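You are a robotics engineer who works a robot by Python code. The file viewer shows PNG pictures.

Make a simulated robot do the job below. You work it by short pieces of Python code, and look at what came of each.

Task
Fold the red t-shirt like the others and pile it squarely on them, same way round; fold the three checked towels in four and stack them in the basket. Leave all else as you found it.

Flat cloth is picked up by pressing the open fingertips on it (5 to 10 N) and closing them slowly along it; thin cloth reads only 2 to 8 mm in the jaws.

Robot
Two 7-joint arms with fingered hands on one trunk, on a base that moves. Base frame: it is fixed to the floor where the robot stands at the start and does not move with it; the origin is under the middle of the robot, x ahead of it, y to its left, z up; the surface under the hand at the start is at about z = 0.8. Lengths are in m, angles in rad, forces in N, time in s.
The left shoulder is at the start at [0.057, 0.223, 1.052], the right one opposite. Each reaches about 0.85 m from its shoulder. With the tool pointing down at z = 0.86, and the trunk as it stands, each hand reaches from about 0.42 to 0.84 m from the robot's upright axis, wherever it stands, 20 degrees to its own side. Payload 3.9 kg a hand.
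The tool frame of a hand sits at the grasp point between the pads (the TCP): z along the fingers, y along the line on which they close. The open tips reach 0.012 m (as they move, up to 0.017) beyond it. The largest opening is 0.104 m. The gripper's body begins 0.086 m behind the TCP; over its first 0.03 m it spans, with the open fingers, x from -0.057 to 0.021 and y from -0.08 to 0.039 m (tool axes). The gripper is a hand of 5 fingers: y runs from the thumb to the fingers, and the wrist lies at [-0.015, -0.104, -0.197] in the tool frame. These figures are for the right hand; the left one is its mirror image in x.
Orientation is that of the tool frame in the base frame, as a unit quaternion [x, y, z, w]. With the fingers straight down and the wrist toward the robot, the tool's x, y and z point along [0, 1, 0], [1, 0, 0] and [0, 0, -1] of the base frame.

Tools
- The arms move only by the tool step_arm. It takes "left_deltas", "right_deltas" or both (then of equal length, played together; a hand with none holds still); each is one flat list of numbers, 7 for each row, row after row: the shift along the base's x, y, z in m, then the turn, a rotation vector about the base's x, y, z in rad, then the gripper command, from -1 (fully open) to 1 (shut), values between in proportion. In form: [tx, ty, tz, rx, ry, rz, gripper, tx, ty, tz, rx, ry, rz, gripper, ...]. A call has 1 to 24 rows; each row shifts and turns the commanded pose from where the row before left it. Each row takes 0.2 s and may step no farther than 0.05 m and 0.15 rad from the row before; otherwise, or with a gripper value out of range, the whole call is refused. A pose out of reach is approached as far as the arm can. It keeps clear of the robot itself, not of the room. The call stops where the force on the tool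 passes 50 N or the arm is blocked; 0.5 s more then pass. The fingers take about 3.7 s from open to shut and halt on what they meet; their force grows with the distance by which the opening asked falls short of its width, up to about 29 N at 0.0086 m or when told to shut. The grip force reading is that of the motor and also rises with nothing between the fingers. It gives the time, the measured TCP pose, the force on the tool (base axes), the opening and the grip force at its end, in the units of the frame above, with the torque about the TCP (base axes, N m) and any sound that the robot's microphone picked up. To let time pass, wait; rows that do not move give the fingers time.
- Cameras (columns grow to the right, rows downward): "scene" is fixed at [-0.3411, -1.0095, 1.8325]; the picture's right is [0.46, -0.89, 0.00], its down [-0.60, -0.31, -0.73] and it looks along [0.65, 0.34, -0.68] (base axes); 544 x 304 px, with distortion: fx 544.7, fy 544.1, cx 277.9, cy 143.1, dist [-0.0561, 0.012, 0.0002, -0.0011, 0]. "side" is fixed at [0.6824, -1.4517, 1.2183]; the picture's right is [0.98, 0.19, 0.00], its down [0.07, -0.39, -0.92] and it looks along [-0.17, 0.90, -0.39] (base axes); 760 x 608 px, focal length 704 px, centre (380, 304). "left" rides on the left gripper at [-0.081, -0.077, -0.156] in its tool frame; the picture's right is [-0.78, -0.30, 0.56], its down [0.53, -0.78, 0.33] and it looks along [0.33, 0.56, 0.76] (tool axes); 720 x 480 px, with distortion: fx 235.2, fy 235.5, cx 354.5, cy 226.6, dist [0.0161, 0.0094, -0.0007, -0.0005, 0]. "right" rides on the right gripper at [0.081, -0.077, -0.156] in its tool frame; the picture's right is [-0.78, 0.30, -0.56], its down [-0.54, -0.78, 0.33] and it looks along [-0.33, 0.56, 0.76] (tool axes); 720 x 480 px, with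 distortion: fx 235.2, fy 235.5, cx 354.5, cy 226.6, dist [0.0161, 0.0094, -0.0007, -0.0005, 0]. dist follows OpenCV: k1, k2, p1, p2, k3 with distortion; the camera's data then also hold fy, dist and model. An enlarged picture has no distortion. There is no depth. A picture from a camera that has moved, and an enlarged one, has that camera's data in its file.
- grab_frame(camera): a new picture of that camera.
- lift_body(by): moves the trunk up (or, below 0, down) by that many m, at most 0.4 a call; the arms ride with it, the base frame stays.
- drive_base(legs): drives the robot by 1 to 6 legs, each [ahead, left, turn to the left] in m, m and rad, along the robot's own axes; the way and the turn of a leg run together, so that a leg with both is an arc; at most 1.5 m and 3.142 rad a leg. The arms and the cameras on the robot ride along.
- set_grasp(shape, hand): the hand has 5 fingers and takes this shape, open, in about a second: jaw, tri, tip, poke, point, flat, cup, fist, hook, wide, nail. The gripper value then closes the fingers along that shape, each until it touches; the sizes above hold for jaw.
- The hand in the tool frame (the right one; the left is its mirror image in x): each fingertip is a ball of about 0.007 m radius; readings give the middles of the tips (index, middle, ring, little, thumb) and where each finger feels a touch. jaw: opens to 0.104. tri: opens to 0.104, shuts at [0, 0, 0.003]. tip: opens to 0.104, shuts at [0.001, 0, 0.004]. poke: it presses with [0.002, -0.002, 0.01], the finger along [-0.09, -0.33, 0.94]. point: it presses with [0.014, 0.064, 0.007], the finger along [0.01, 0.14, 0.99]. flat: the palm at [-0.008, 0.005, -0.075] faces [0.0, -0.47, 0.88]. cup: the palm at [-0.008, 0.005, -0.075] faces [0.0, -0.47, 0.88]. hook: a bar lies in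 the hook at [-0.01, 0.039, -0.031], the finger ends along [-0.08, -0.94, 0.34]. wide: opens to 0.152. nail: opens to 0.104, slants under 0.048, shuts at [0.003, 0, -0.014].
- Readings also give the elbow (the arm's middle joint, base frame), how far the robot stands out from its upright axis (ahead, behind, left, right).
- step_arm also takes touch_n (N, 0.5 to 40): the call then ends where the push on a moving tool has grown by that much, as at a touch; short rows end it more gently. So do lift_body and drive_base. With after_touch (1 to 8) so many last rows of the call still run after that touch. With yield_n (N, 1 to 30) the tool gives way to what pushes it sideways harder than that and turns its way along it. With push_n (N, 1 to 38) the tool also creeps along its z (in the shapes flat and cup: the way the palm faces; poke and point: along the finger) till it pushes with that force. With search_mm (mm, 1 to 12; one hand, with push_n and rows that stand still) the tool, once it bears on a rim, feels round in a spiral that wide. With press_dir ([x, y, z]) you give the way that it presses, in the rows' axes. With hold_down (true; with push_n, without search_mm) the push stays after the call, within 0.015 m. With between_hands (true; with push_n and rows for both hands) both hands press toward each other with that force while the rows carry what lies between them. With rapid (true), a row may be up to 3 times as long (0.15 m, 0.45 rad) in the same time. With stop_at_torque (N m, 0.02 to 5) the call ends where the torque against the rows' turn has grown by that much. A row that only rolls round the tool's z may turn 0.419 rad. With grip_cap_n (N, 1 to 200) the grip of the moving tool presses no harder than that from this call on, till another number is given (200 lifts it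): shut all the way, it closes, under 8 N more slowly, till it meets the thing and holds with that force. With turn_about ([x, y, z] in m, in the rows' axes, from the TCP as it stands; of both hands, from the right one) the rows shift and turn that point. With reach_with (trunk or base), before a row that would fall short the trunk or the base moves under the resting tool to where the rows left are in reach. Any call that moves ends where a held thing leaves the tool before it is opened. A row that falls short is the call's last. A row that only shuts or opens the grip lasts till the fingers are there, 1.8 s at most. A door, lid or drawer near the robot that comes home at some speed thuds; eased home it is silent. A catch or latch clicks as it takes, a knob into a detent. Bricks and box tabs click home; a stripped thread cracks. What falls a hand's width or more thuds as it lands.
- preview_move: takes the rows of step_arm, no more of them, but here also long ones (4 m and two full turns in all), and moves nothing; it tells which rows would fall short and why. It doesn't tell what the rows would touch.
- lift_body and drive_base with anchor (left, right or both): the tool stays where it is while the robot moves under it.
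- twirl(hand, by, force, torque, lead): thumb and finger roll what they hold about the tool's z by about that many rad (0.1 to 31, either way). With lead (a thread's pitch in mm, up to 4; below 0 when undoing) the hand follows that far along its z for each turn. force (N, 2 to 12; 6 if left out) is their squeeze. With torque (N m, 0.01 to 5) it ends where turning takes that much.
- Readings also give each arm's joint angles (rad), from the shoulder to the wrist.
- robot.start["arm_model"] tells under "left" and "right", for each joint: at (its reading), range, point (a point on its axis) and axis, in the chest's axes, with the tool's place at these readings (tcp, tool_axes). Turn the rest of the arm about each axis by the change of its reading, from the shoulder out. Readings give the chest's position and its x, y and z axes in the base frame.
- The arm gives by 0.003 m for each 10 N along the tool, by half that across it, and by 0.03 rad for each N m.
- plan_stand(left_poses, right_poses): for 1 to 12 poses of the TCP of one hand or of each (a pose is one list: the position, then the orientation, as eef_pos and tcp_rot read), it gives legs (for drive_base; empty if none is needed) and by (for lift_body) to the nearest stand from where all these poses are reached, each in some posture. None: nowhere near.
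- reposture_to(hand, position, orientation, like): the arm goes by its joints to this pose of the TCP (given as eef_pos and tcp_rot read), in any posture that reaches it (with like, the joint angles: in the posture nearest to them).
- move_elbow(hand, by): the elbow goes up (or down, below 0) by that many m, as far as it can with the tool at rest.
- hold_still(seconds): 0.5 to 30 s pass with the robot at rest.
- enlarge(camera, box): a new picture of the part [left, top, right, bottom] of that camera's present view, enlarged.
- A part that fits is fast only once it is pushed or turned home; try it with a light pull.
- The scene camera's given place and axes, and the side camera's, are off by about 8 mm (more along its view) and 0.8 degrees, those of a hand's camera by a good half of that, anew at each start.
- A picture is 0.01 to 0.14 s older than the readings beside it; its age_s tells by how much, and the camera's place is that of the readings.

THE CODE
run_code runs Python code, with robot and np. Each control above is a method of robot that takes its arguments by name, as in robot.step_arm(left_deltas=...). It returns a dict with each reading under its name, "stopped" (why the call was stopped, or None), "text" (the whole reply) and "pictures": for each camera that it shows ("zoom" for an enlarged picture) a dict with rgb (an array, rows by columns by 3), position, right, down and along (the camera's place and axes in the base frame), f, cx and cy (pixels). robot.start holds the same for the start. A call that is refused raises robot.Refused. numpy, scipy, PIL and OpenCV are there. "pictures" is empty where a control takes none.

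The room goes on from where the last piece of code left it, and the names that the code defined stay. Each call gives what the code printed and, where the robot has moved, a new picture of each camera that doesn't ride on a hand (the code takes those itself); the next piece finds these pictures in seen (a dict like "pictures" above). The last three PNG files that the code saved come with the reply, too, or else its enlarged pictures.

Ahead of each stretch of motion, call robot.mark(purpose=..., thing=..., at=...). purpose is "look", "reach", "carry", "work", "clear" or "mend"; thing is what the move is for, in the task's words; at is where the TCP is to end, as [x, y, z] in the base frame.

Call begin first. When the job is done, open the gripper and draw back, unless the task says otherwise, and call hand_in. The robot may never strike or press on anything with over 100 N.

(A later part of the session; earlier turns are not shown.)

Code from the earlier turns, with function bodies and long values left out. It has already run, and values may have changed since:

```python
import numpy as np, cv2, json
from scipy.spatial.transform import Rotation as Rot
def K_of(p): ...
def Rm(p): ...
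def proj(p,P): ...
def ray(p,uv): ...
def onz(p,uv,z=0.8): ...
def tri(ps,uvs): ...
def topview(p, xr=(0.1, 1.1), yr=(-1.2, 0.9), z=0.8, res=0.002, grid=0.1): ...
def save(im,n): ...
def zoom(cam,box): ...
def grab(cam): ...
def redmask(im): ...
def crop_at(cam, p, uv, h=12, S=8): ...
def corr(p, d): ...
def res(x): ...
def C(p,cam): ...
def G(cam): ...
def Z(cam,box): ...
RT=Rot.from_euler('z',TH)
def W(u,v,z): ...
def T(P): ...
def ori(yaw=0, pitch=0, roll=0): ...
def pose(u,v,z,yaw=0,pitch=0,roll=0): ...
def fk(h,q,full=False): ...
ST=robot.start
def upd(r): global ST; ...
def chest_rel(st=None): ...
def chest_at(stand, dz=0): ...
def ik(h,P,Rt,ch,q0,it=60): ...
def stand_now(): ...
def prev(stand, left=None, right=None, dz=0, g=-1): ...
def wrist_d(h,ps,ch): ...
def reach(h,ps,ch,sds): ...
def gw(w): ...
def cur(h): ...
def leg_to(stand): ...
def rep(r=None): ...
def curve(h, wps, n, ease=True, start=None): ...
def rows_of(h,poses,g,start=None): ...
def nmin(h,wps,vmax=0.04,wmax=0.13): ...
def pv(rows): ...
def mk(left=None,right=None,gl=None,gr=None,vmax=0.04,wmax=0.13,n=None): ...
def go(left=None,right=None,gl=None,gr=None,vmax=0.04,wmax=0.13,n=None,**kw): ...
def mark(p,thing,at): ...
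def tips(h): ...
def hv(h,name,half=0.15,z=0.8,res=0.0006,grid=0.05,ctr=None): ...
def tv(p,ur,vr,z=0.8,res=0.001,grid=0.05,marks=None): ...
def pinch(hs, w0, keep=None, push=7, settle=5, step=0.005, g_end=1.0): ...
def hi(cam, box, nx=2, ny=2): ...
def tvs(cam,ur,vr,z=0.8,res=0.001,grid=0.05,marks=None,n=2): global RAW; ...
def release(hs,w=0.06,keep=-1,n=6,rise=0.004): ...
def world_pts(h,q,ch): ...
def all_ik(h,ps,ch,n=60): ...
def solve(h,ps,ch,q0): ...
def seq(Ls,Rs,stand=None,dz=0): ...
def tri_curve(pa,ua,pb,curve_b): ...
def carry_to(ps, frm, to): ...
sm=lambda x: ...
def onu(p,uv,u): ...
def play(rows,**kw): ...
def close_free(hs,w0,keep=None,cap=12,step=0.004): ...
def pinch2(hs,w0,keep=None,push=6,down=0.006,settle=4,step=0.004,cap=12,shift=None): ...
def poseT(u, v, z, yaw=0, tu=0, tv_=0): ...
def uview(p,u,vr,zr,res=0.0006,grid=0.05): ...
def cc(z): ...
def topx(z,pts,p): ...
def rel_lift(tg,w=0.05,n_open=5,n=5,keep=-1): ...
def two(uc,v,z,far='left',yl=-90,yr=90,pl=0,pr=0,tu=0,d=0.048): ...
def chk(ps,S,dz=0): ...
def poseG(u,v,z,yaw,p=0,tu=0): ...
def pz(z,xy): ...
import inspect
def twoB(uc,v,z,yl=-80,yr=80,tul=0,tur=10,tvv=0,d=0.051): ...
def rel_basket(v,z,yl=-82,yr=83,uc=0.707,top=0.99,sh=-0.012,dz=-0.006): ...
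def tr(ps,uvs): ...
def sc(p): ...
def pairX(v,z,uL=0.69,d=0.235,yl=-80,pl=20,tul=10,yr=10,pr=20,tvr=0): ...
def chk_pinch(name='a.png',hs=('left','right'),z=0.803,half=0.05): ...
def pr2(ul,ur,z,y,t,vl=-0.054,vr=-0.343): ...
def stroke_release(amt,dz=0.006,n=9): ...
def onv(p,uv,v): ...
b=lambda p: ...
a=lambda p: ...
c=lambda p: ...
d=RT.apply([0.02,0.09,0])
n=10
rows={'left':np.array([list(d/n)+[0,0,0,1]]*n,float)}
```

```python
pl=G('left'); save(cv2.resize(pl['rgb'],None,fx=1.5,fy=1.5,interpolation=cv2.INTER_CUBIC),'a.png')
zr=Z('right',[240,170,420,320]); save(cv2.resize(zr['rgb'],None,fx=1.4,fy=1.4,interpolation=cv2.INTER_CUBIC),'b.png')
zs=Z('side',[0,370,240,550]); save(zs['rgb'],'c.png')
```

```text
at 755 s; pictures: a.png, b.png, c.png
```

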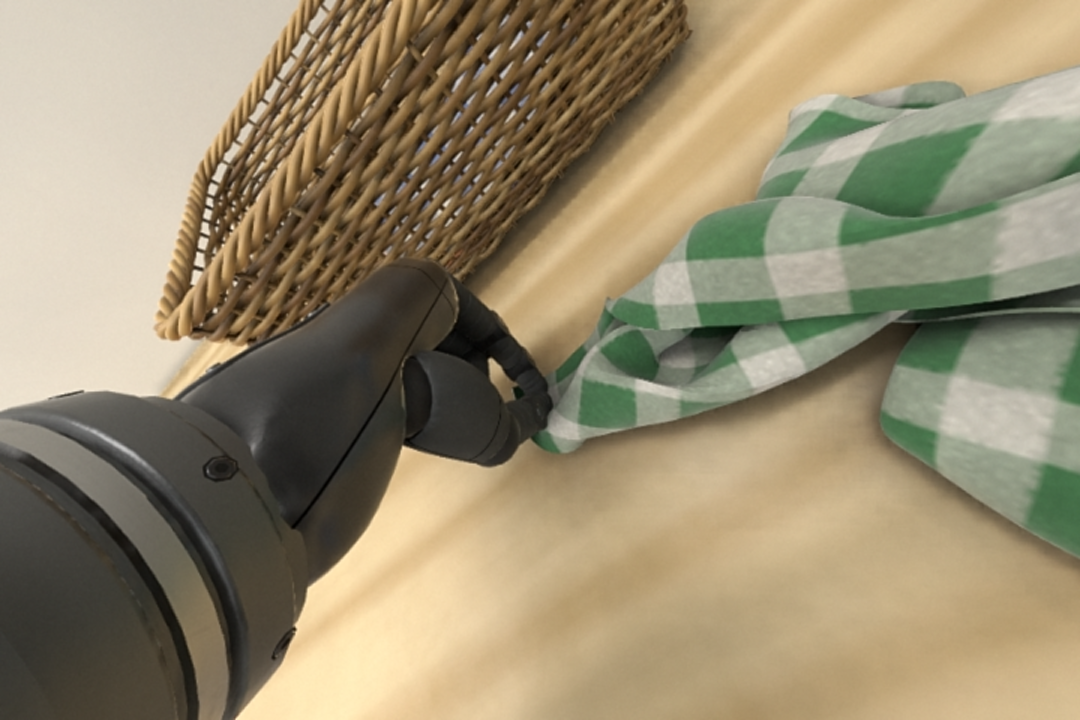

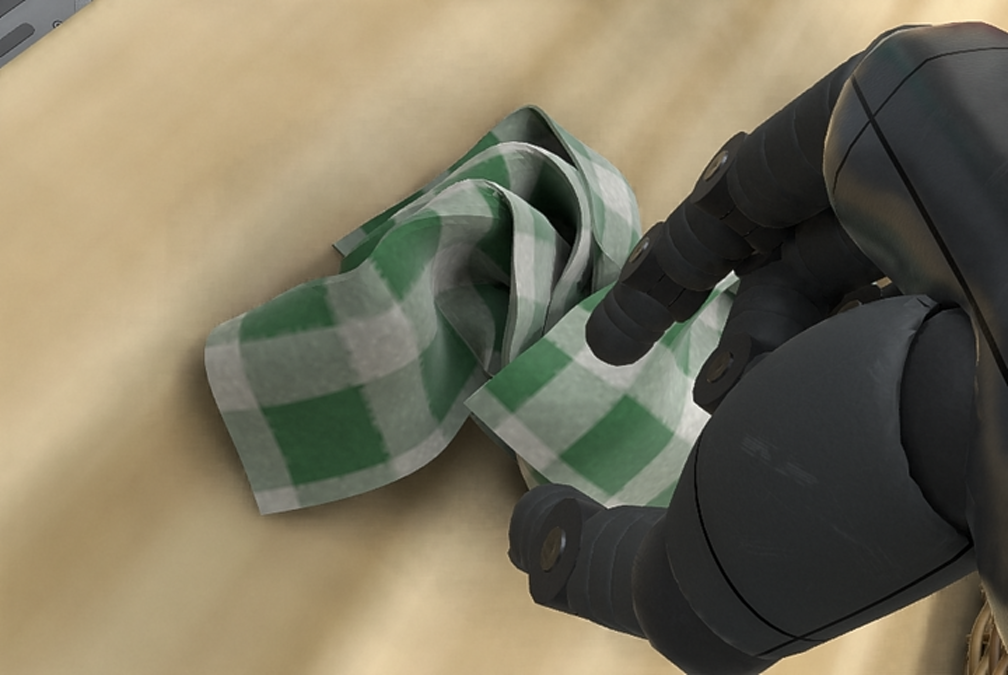

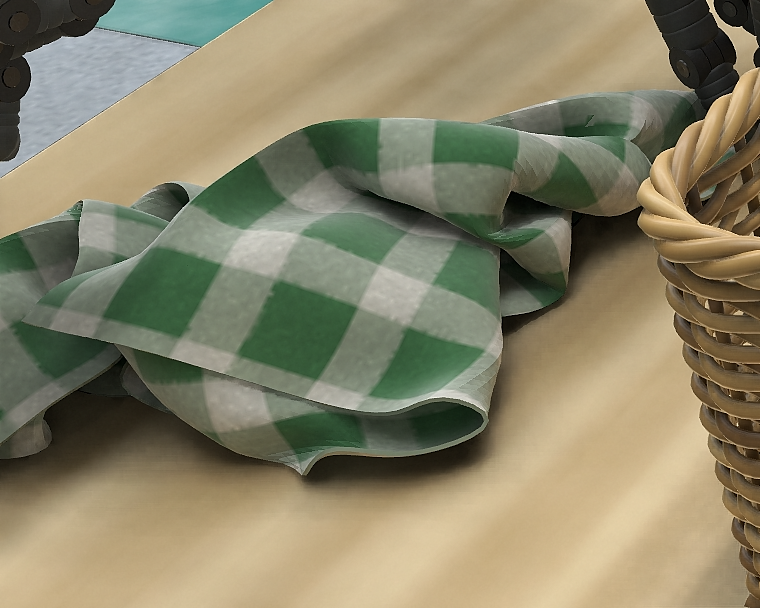

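```python
print('Q',tr([zr,zs],[(464/1.4,402/1.4),(23,321)]),'Qlong',tr([zr,zs],[(545/1.4,485/1.4),(140,348)]),'Qshort',tr([zr,zs],[(543/1.4,335/1.4),(95,268)]))
y=Rot.from_quat(ST['left_tcp_rot']).apply([0,1,0]); y[2]=0; y/=np.linalg.norm(y)
n=8; amt=0.032
a=[[0,0,0.003,0,0,0,gw(0.012)]]+[list(-y*(amt-0.008)/2/n+[0,0,0.0003])+[0,0,0,gw(w)] for w in np.linspace(0.012,0.012+amt,n+1)[1:]]+[[0,0,0,0,0,0,gw(0.012+amt)]]
play({'left':np.array(a,float)}); rep()
chk_pinch('a.png',hs=('left',),z=0.804,half=0.06); save(cv2.resize(Z('scene',[320,250,400,304])['rgb'],None,fx=1.5,fy=1.5),'b.png')
```

```text
Q (array([ 0.3834, -0.9588,  0.8385]), array([0.9, 1.2])) Qlong (array([ 0.417 , -0.9543,  0.8313]), array([ 7.6, 10.4])) Qshort (array([ 0.3885, -0.9347,  0.8431]), array([3.3, 4.3]))
t 757.0 stopped: None | stand [-0.042 -0.772 -0.036] chest z 1.0863
  left [ 0.4831 -0.7541  0.8142] ypr [-11.   -0.8   0.1] F [0.7 0.7 0.9] open 0.0432 grip 0.0 elbow [ 0.31 -0.43  1.06] q [ 1.63  0.43 -1.7   1.81  0.85 -1.24  1.34]
  right [ 0.39   -0.9793  0.9005] ypr [100.   -0.5  -4.1] F [ 0.4 -0.4  0. ] open 0.0287 grip 0.0 elbow [ 0.19 -1.24  0.97] q [ 1.07  0.9  -0.65  1.87  1.79 -1.61 -0.92]
at 757 s; pictures: scene, side, a.png, b.png
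```

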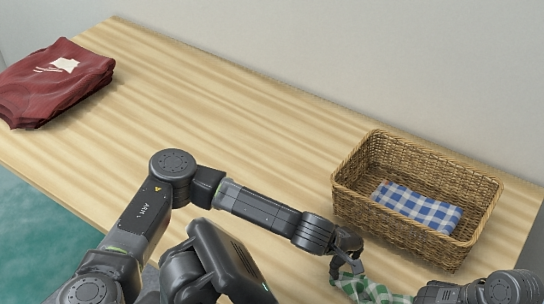

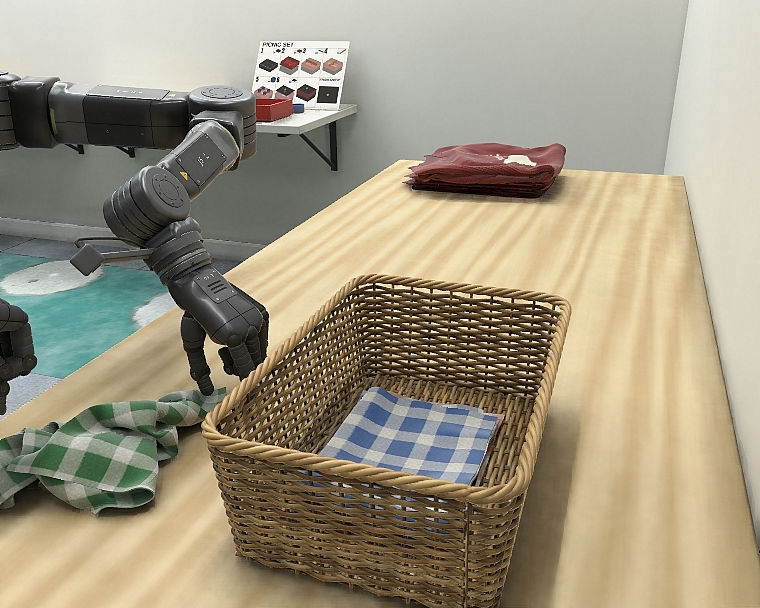

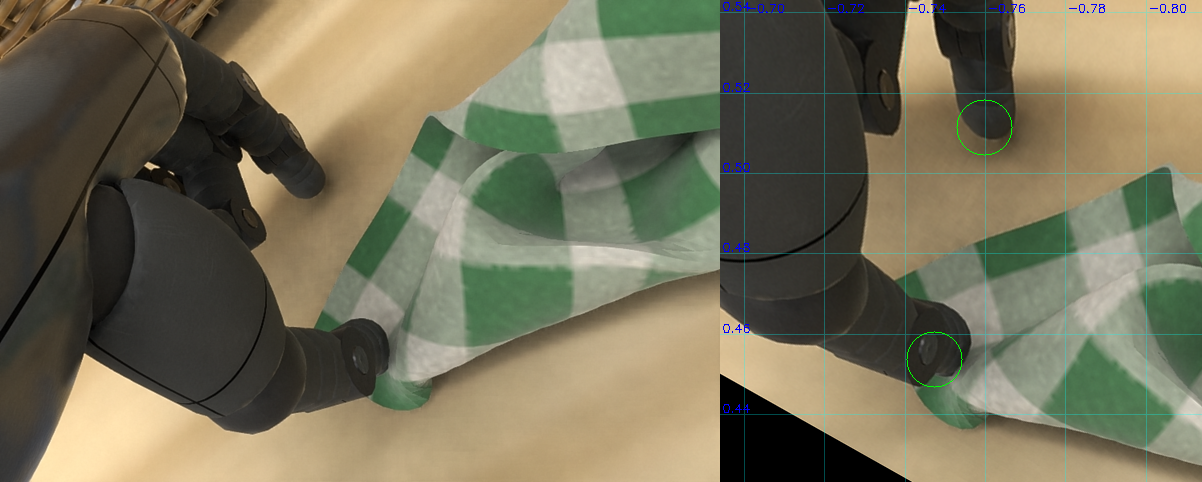

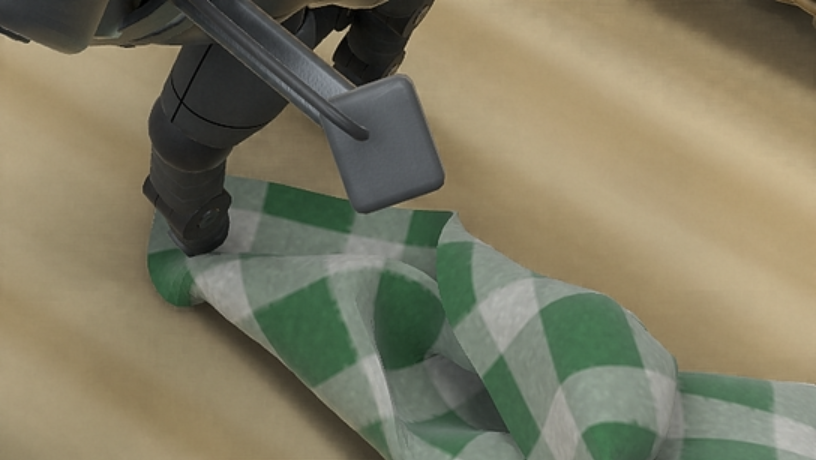

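```python
Lp=pose(0.475,-0.77,0.812,-67,0)
for S in [stand_now(),(-0.10,-0.77,0),(-0.14,-0.77,0)]:
  for yaw,p in [(45,45),(45,35),(25,45),(25,35)]:
    R1=pose(0.39-0.03*np.cos(np.radians(yaw)),-0.951-0.03*np.sin(np.radians(yaw)),0.87,yaw,p); R2=pose(0.392,-0.951,0.838,yaw,p)
    print(np.round(S,2),yaw,p,chk([(Lp,R1),(Lp,R2)],S))
```

```text
[-0.04 -0.77 -0.04] 45 45 []
[-0.04 -0.77 -0.04] 45 35 []
[-0.04 -0.77 -0.04] 25 45 []
[-0.04 -0.77 -0.04] 25 35 [('right', 'row 1 (row 1: joint 4 at its end (1 is at the shoulder); short by 0.005 m and 0.122 rad; another posture of th')]
[-0.1  -0.77  0.  ] 45 45 []
[-0.1  -0.77  0.  ] 45 35 []
[-0.1  -0.77  0.  ] 25 45 []
[-0.1  -0.77  0.  ] 25 35 []
[-0.14 -0.77  0.  ] 45 45 []
[-0.14 -0.77  0.  ] 45 35 []
[-0.14 -0.77  0.  ] 25 45 []
[-0.14 -0.77  0.  ] 25 35 []
at 757 s; pictures: scene, side
```

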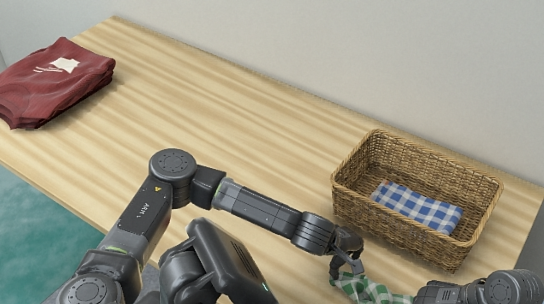

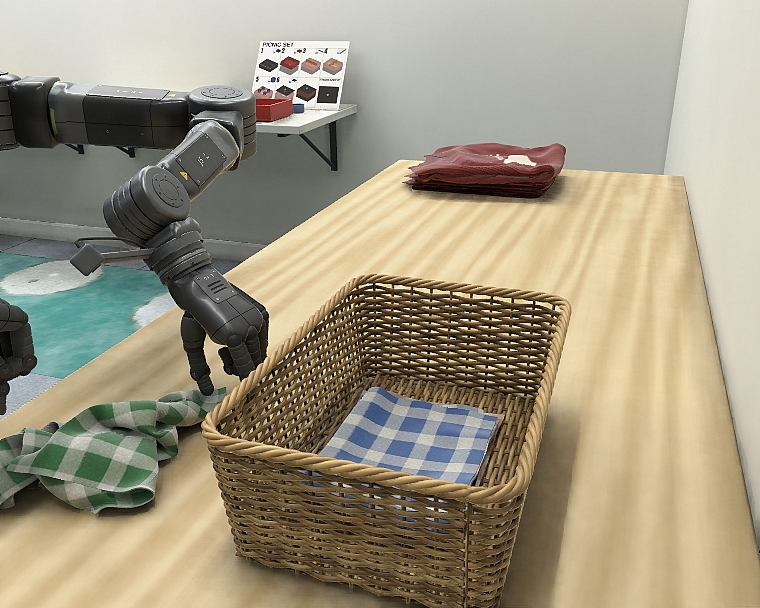

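```python
pr=G('right')
for z in (0.72,0.78,0.84): print(z,np.round(T(onz(pr,[(0,435),(60,452),(125,478)],z)),3))
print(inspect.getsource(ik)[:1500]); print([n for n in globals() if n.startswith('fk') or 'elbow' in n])
R1=pose(0.365,-0.972,0.868,38,45)
rows=mk(right=[pose(0.37,-0.985,0.895,70,20),R1]); o=robot.preview_move(right_deltas=[float(x) for x in rows['right'].ravel()]); print(o['text'])
```

```text
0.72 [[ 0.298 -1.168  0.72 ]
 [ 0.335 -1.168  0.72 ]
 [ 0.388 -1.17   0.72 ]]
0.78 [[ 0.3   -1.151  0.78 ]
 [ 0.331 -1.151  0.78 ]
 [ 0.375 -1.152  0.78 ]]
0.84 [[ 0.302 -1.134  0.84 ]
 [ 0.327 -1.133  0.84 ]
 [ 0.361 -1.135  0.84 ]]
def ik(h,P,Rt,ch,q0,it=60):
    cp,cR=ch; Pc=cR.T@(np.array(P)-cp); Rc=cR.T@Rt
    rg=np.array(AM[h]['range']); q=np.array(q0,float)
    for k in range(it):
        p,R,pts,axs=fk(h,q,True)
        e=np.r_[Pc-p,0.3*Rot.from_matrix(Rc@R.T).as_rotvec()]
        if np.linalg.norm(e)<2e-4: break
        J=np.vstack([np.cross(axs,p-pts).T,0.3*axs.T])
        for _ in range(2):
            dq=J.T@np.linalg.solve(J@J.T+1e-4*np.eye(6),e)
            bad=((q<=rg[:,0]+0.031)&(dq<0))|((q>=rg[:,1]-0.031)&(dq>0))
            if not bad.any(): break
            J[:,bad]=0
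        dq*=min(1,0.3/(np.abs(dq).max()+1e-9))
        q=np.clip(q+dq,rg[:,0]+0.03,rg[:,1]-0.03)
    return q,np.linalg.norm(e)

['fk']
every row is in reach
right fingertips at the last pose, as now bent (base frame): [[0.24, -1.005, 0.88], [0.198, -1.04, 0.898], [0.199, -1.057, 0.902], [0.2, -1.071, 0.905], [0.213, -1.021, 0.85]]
at 757 s; pictures: scene, side
```

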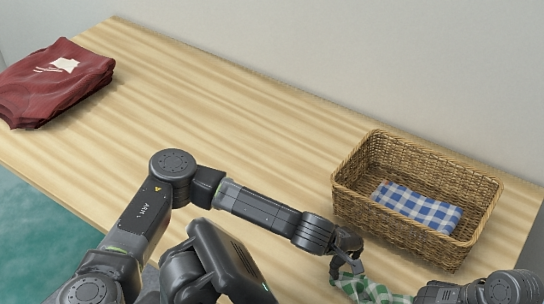

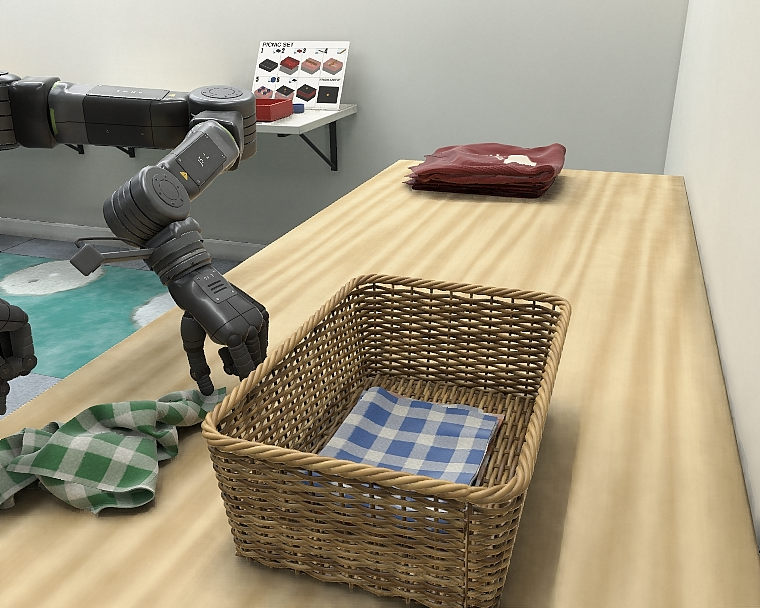

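```python
Lw=[pose(0.483,-0.756,0.835,-20,0),pose(0.477,-0.765,0.838,-52,0),pose(0.4745,-0.769,0.824,-67,0)]
Rw=[pose(0.375,-0.985,0.897,72,18),pose(0.368,-0.974,0.868,40,45)]
mark('reach','green checked towel',pose(0.392,-0.951,0.838,40,45))
go(left=Lw,right=Rw,gl=gw(0.038),gr=gw(0.03),n=14); rep()
chk_pinch('a.png',hs=('left',),z=0.804,half=0.06)
zr=Z('right',[260,160,460,340]); save(zr['rgb'],'b.png'); zs=Z('side',[0,380,160,530]); save(zs['rgb'],'c.png'); print(tips('right')[[0,4]])
```

```text
t 760.1 stopped: None | stand [-0.042 -0.772 -0.036] chest z 1.0853
  left [ 0.4744 -0.7689  0.8241] ypr [-66.8  -0.1   0. ] F [0.8 0.5 1.4] open 0.038 grip 0.1 elbow [ 0.3  -0.4   1.06] q [ 1.64  0.52 -1.67  1.64  1.54 -0.8  -0.05]
  right [ 0.3684 -0.9737  0.8684] ypr [39.9 44.7 -0.1] F [ 0.5 -0.3 -0.2] open 0.0307 grip 0.0 elbow [-0.01 -1.32  1.01] q [-0.38  1.35  0.    2.35  2.    0.11 -0.92]
[[ 0.38215329 -0.96088464  0.88110884]
 [ 0.35765524 -0.98229846  0.85057388]]
at 760 s; pictures: scene, side, a.png, b.png, c.png
```

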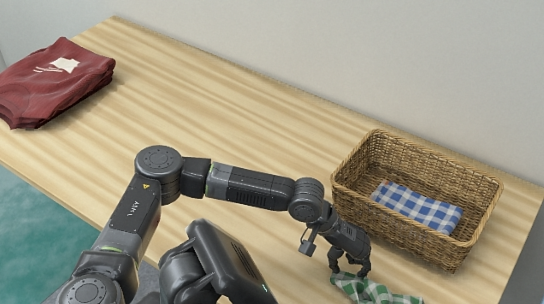

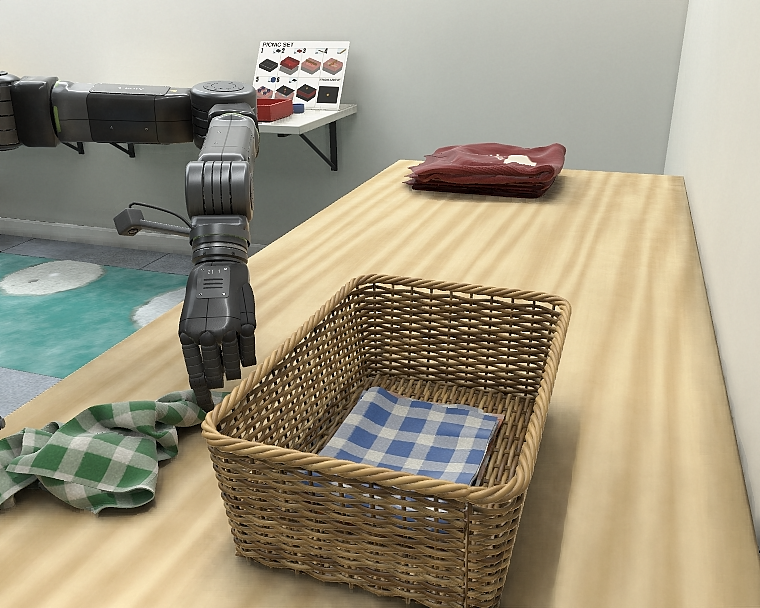

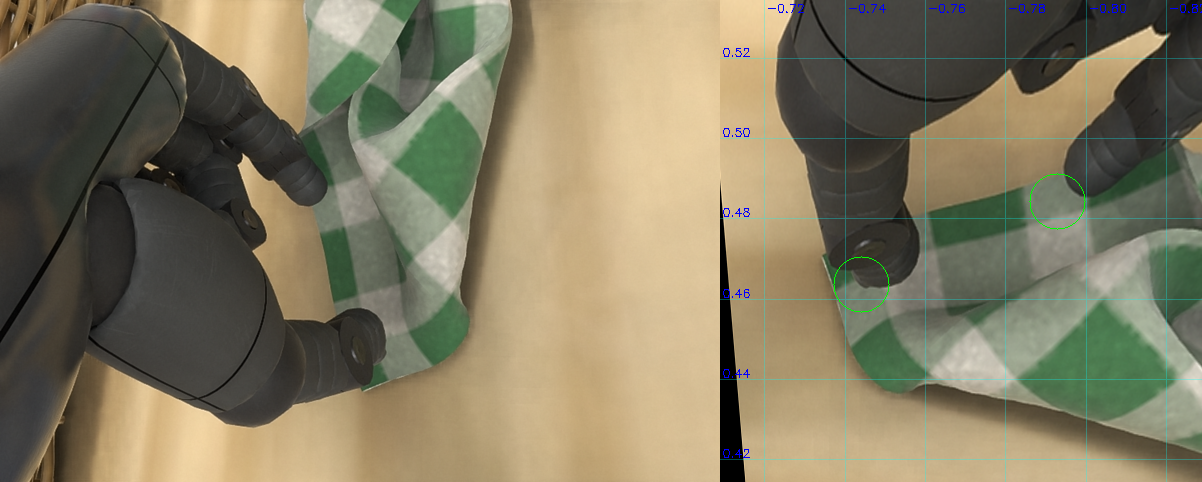

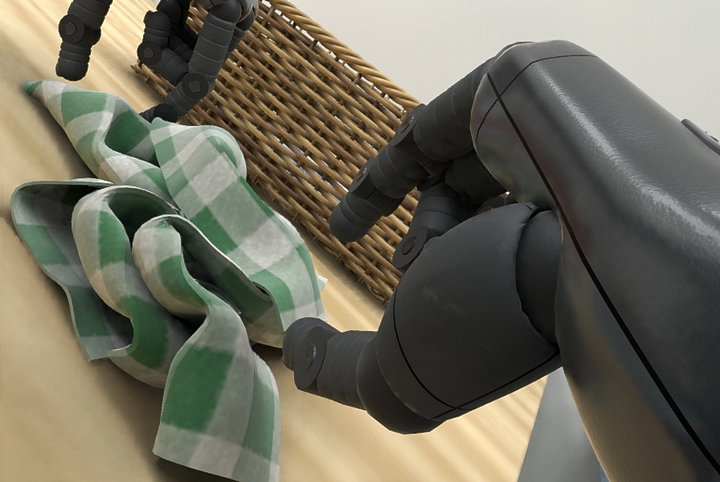

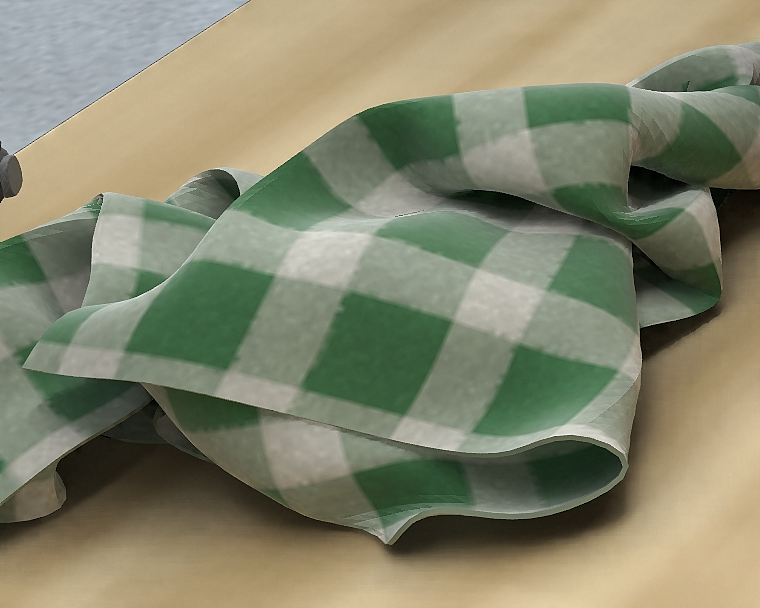

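```python
print('Q',tr([zr,zs],[(275,293),(23,368)]))
mark('reach','green checked towel',pose(0.472,-0.771,0.812,-67))
pinch2(('left',),{'left':0.038},{'left':1},push=9,down=0.009,cap=11,shift={'left':(-0.003,-0.003)})
chk_pinch('a.png',hs=('left',),z=0.804,half=0.06)
zr=Z('right',[260,160,460,340]); save(zr['rgb'],'b.png'); zs=Z('side',[0,380,160,530]); save(zs['rgb'],'c.png')
```

```text
Q (array([ 0.3849, -0.9569,  0.8409]), array([22.1, 36.8]))
t 761.4 stopped: None | stand [-0.042 -0.772 -0.036] chest z 1.0854
  left [ 0.4712 -0.7722  0.8127] ypr [-66.7   0.    0.1] F [0.1 2.1 8.5] open 0.0386 grip 0.1 elbow [ 0.3  -0.41  1.05] q [ 1.62  0.51 -1.68  1.64  1.51 -0.78 -0.03]
  right [ 0.3676 -0.9736  0.8684] ypr [40.  44.7 -0.1] F [ 0.6 -0.4 -0.1] open 0.0307 grip 0.0 elbow [-0.01 -1.32  1.01] q [-0.38  1.35  0.    2.35  2.    0.1  -0.92]
t 764.2 stopped: None | stand [-0.042 -0.772 -0.036] chest z 1.0854
  left [ 0.4775 -0.7876  0.8111] ypr [-66.8   0.    0.2] F [-0.1  2.8  9.5] open 0.0122 grip 11.4 elbow [ 0.31 -0.42  1.05] q [ 1.61  0.46 -1.67  1.6   1.5  -0.78 -0.03]
  right [ 0.3672 -0.9738  0.8685] ypr [40.  44.7 -0.1] F [ 0.6 -0.5 -0.1] open 0.0307 grip 0.0 elbow [-0.01 -1.31  1.01] q [-0.38  1.35  0.01  2.35  2.    0.1  -0.92]
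at 764 s; pictures: scene, side, a.png, b.png, c.png
```

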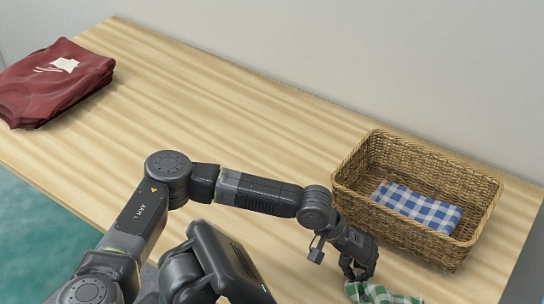

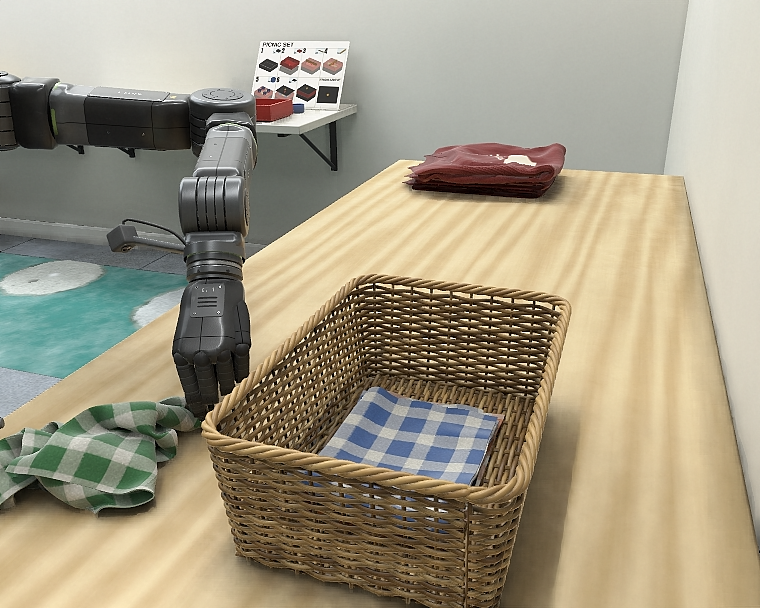

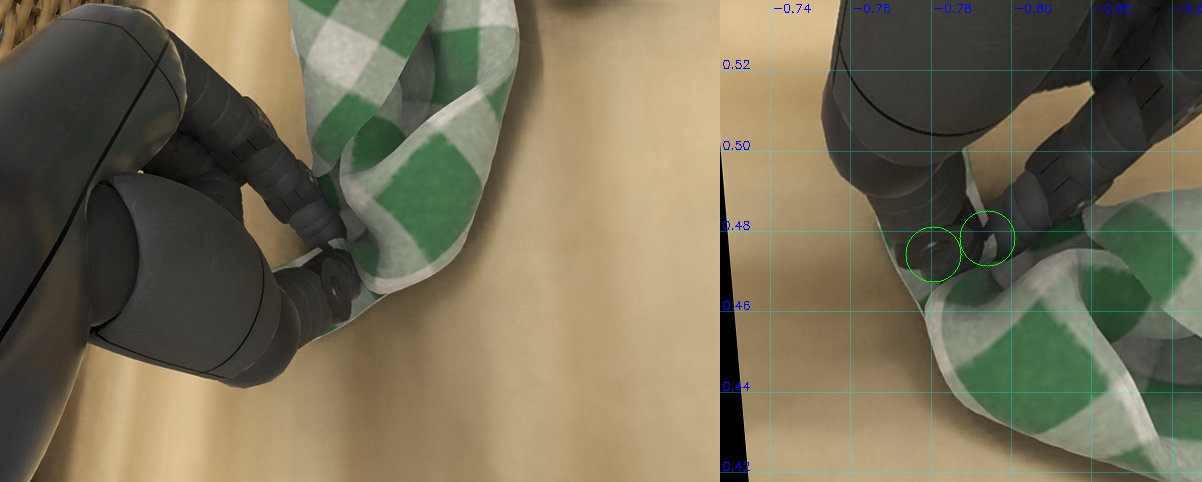

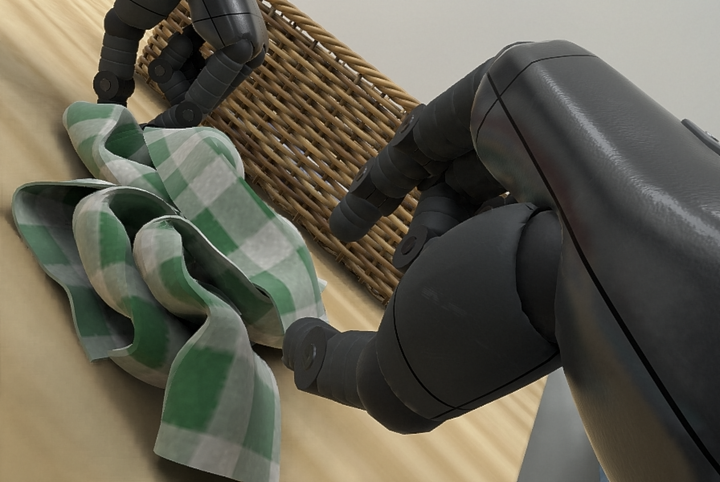

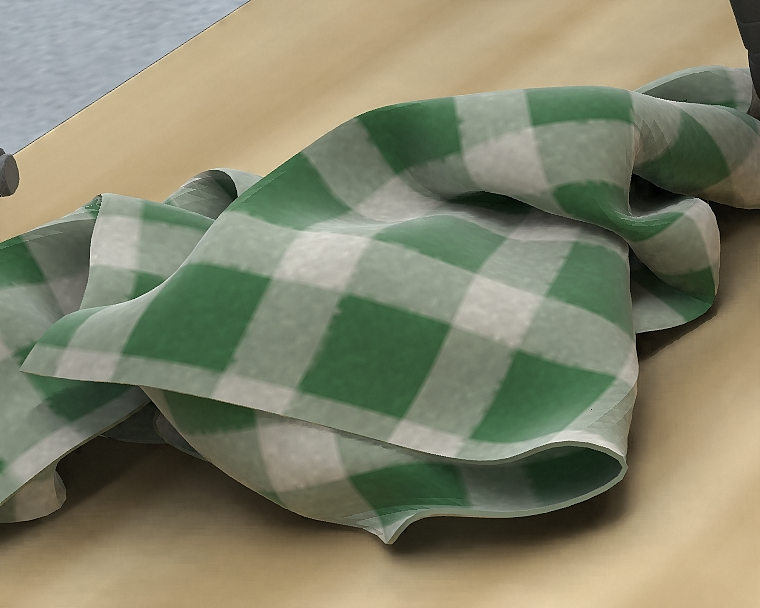

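```python
zr=Z('right',[300,225,380,305]); im=zr['rgb'].copy()
for P_ in [(0.3834,-0.9588,0.8385),(0.3885,-0.9347,0.8431),(0.417,-0.9543,0.8313)]:
    uv=proj(zr,W(*P_))[0]; print(uv); cv2.circle(im,(int(uv[0]),int(uv[1])),5,(255,0,0),1)
save(cv2.resize(im,None,fx=1.5,fy=1.5),'a.png')
pl=G('left'); save(pl['rgb'],'b.png')
```

```text
[290.80824384 337.92742068]
[222.29513802 209.45941861]
[337.05164415 328.07174918]
at 764 s; pictures: a.png, b.png
```

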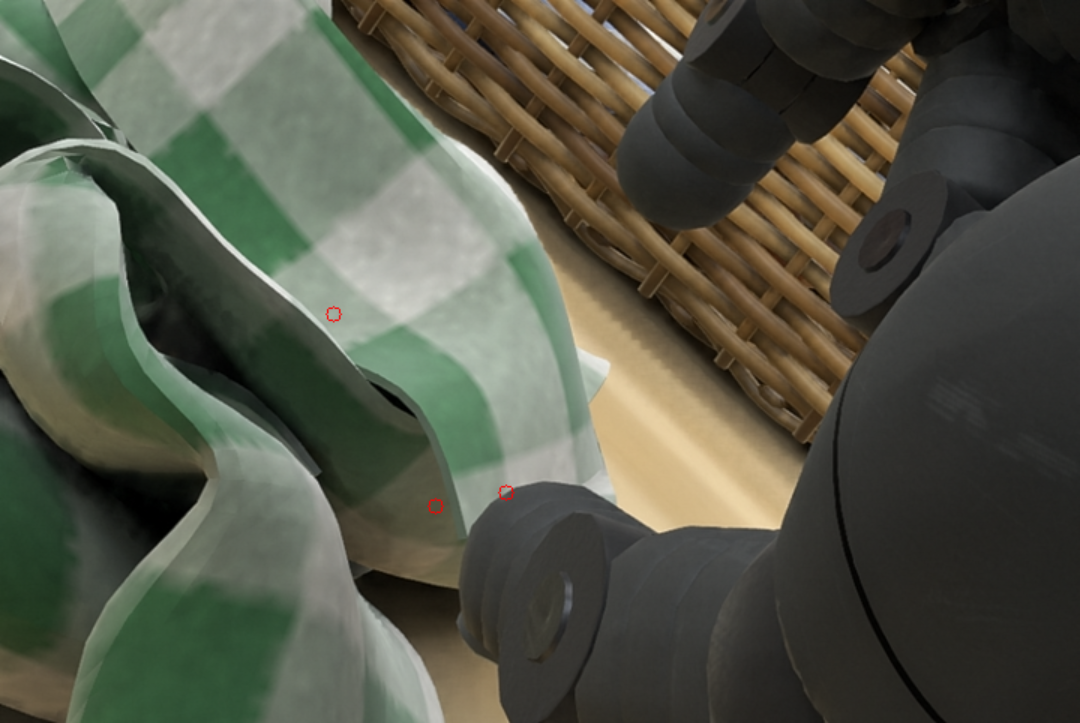

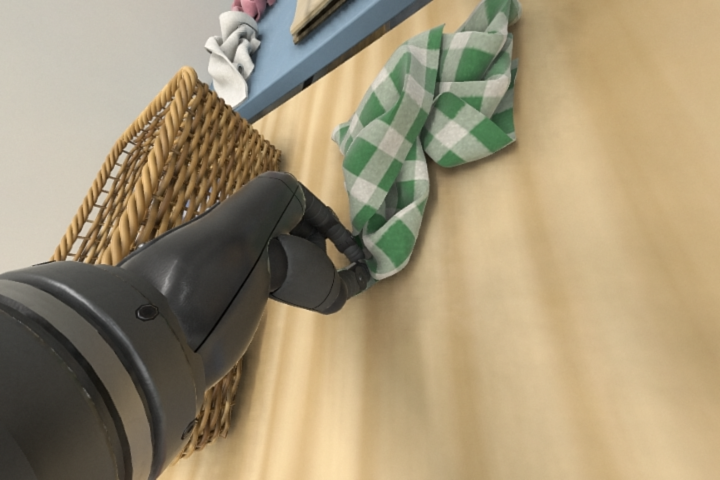

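```python
b=lambda p:(p[0]/1.5,p[1]/1.5)
print('Q',tr([zr,zs],[b((463,543)),(20,370)]),tr([zr,pl],[b((463,543)),(445,22)]),tr([zr,zs,pl],[b((463,543)),(20,370),(445,22)]))
print('s1',tr([zr,zs],[b((446,472)),(38,340)]),'s2',tr([zr,zs],[b((348,350)),(108,303)]),'in',tr([zr,zs],[b((500,460)),(68,345)]))
print('S hump', tr([zr,pl],[b((215,450)),(484,8)]))
```

```text
Q (array([ 0.3853, -0.9633,  0.8367]), array([3.5, 2.7])) (array([ 0.3848, -0.9629,  0.837 ]), array([1.7, 0.4])) (array([ 0.385 , -0.9632,  0.8366]), array([4. , 2.7, 0.4]))
s1 (array([ 0.3855, -0.9571,  0.8406]), array([4.3, 3.3])) s2 (array([ 0.3885, -0.9396,  0.8403]), array([9.7, 7.3])) in (array([ 0.3951, -0.958 ,  0.8419]), array([3.7, 2.9]))
S hump (array([ 0.3598, -0.9464,  0.8384]), array([11.5,  2.3]))
at 764 s; pictures: none, as the robot has not moved
```

```python
go(right=[pose(0.371,-0.972,0.848,40,45),pose(0.379,-0.966,0.8415,40,45),pose(0.3954,-0.9524,0.841,40,45)],gr=gw(0.03),n=9,touch_n=4); rep()
zr=Z('right',[290,215,400,315]); save(zr['rgb'],'a.png'); zs=Z('side',[0,400,110,510]); save(zs['rgb'],'b.png'); save(Z('left',[390,0,530,100])['rgb'],'c.png'); print(tips('right')[[0,4]])
```

```text
t 766.9 stopped: None | stand [-0.042 -0.772 -0.036] chest z 1.0854
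  left [ 0.4776 -0.7878  0.8111] ypr [-66.8   0.    0.1] F [-0.4  2.6  9.9] open 0.0122 grip 10.9 elbow [ 0.31 -0.42  1.05] q [ 1.61  0.46 -1.67  1.6   1.5  -0.78 -0.03]
  right [ 0.3959 -0.9529  0.8401] ypr [40.1 45.2 -0.1] F [ 0.3 -0.6 -0.1] open 0.0307 grip 0.1 elbow [ 0.03 -1.31  0.98] q [ 0.17  1.28 -0.58  2.24  2.1   0.15 -1.08]
[[ 0.40958083 -0.94013463  0.8529742 ]
 [ 0.38533653 -0.96142892  0.82215445]]
at 767 s; pictures: scene, side, a.png, b.png, c.png
```

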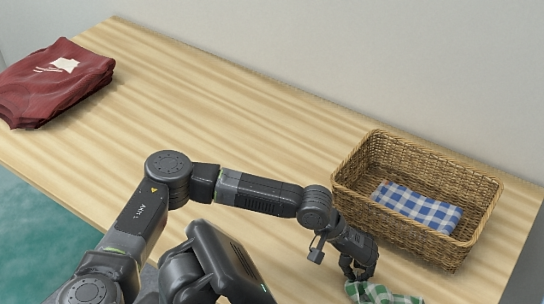

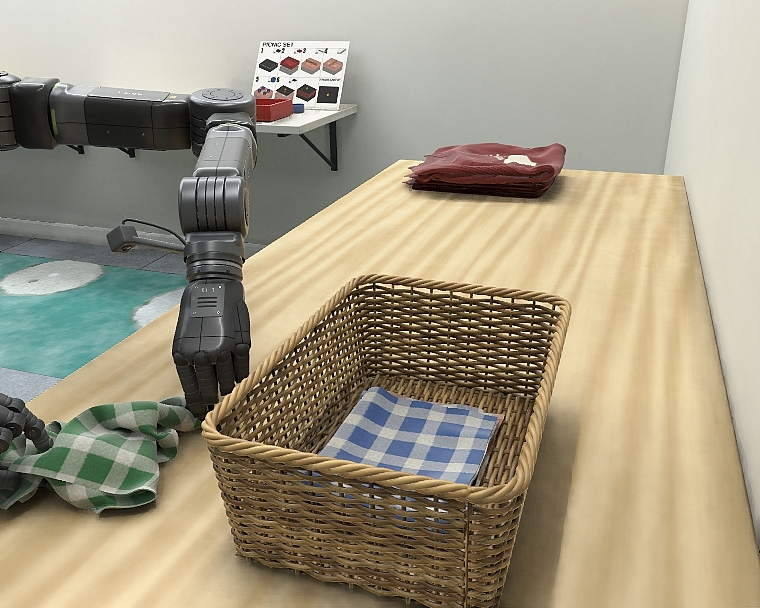

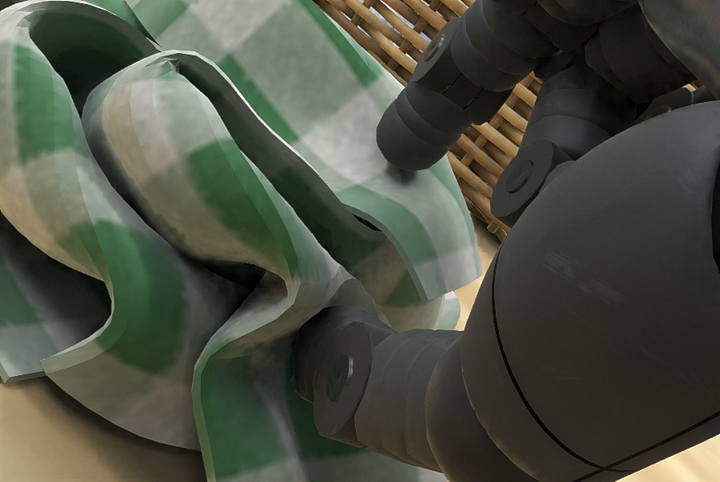

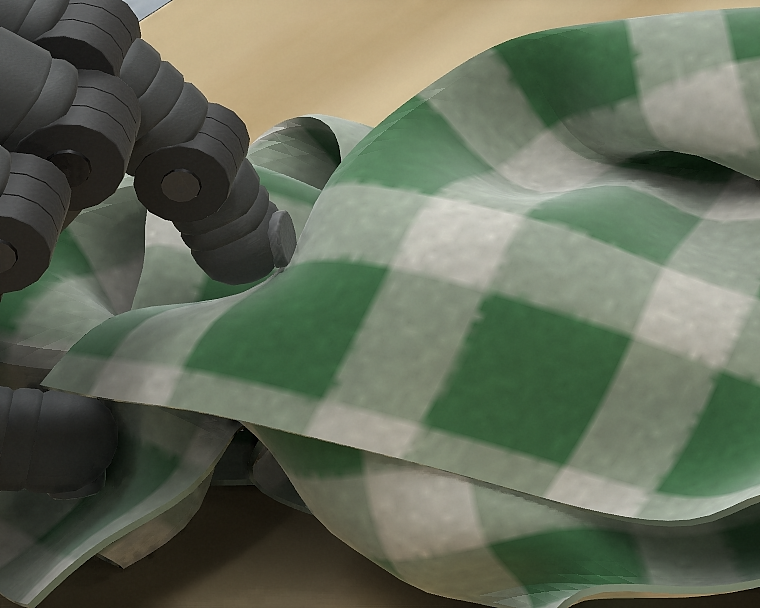

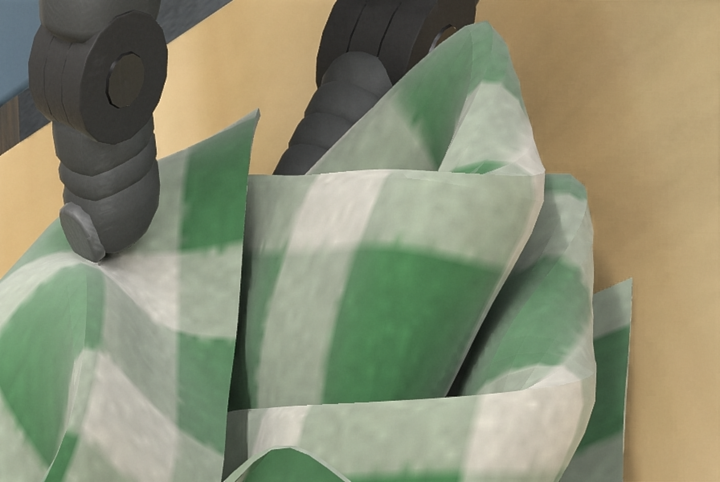

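```python
ws=np.linspace(0.03,0,9)[1:]
rows={'right':np.array([[0,0,0.002 if i<2 else 0,0,0,0,gw(w)] for i,w in enumerate(ws)]+[[0,0,0,0,0,0,1]]*3,float)}
play(rows,grip_cap_n=11); rep()
zr=Z('right',[290,215,400,315]); save(zr['rgb'],'a.png'); zs=Z('side',[0,400,110,510]); save(zs['rgb'],'b.png'); save(Z('left',[390,0,530,100])['rgb'],'c.png')
```

```text
t 770.0 stopped: None | stand [-0.042 -0.772 -0.036] chest z 1.0854
  left [ 0.4775 -0.7877  0.8111] ypr [-66.8   0.    0.1] F [-0.4  2.5  9.8] open 0.0122 grip 10.7 elbow [ 0.31 -0.42  1.05] q [ 1.61  0.46 -1.67  1.6   1.5  -0.78 -0.03]
  right [ 0.3957 -0.9521  0.8445] ypr [40.1 45.2 -0.1] F [ 0.5 -0.4 -0.1] open 0.0116 grip 11.1 elbow [ 0.03 -1.31  0.98] q [ 0.2   1.3  -0.6   2.26  2.13  0.16 -1.09]
at 770 s; pictures: scene, side, a.png, b.png, c.png
```

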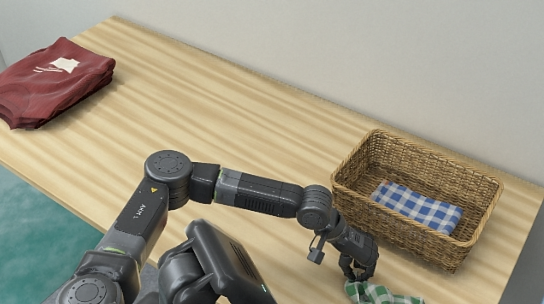

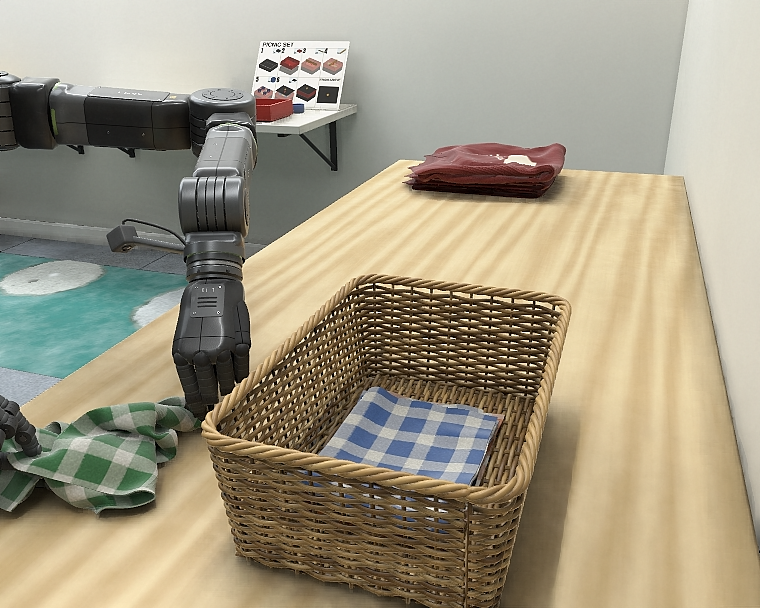

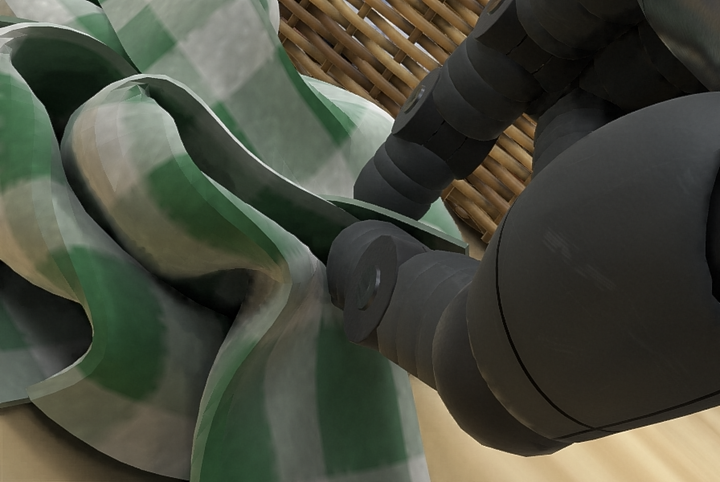

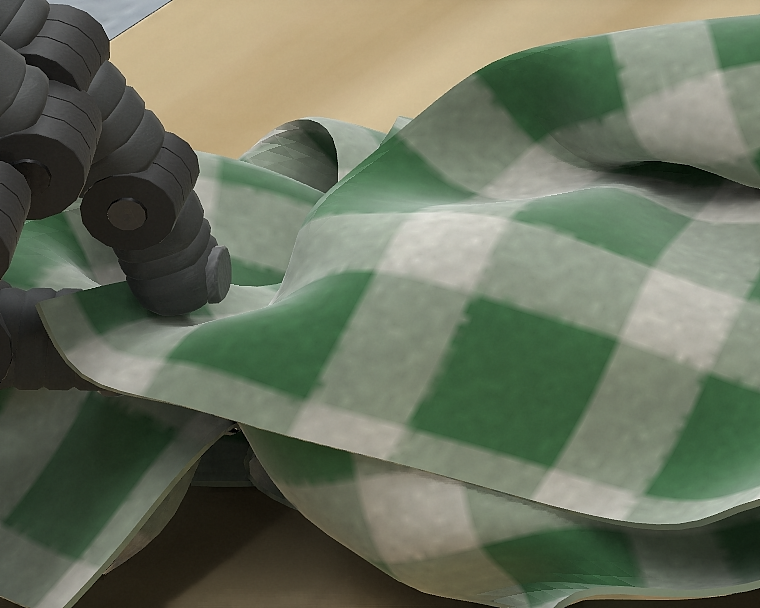

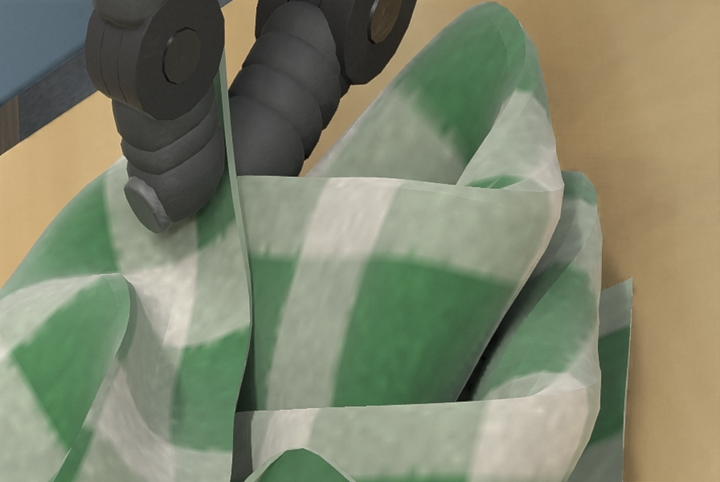

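```python
Lw=[pose(0.478,-0.78,0.87,-70,0),poseT(0.475,-0.74,1.03,-72,10),poseT(0.485,-0.71,1.21,-62,22)]
Rw=[pose(0.41,-0.95,0.895,38,40),pose(0.455,-0.925,1.04,33,30),pose(0.50,-0.898,1.21,30,28)]
rows=mk(Lw,Rw,n=18); print(pv(rows))
pl_=np.array(cur('left')[:3])+np.cumsum(rows['left'][:,:3],0); pr_=np.array(cur('right')[:3])+np.cumsum(rows['right'][:,:3],0); print(np.round(np.linalg.norm(pl_-pr_,axis=1),3))
S=stand_now(); S2=(0.0,-0.25,0)
base=[(carry_to(a,S,S2),carry_to(b,S,S2)) for a,b in zip(Lw,Rw)]
for v0,v1 in [(-0.25,0.10),(-0.22,0.10),(-0.20,0.14)]:
    V0=S2[1]+v0; V1=S2[1]+v1
    path=[(poseT(0.46,V0+0.09,1.21,-35,25),poseG(0.61,V0-0.03,1.21,55,22,20)),(poseT(0.45,V0,1.18,-18,25),poseG(0.65,V0,1.18,75,15,25)),(poseT(0.45,(V0+V1)/2,1.0,-12,12),poseG(0.65,(V0+V1)/2,1.0,80,5,18)),(poseT(0.45,V1,0.83,-5,0),poseG(0.65,V1,0.83,85,0,12))]
    print(v0,v1,chk(base+path,S2))
```

```text
[('right hand would fall short', 'row 6, 7, 8, 9, 10, 11, 12, 13, 14, 15, 16, 18 (row 6: joint 3, 5 at its end (1 is at the shoulder); short by 0.016 m and 0.017 rad; another posture of the arm reaches the last pose; with reach_with the robot looks for a place from which the rows are in reach)')]
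[0.186 0.186 0.185 0.185 0.184 0.184 0.184 0.185 0.185 0.186 0.186 0.187
 0.188 0.188 0.188 0.189 0.189 0.189]
-0.25 0.1 [('left ', "row 5 (row 5: the arm would meet the robot's body; short by 0.013 m and 0.035 rad; another posture of the arm "), ('right', 'row 2, 3, 4, 5 (row 2: joint 3, 5 at its end (1 is at the shoulder); short by 0.111 m and 0.157 rad; another p')]
-0.22 0.1 [('right', 'row 2, 3, 4, 5 (row 2: joint 3, 5 at its end (1 is at the shoulder); short by 0.111 m and 0.157 rad; another p')]
-0.2 0.14 [('right', 'row 2, 3, 4, 5 (row 2: joint 3, 5 at its end (1 is at the shoulder); short by 0.111 m and 0.157 rad; another p')]
at 770 s; pictures: scene, side
```

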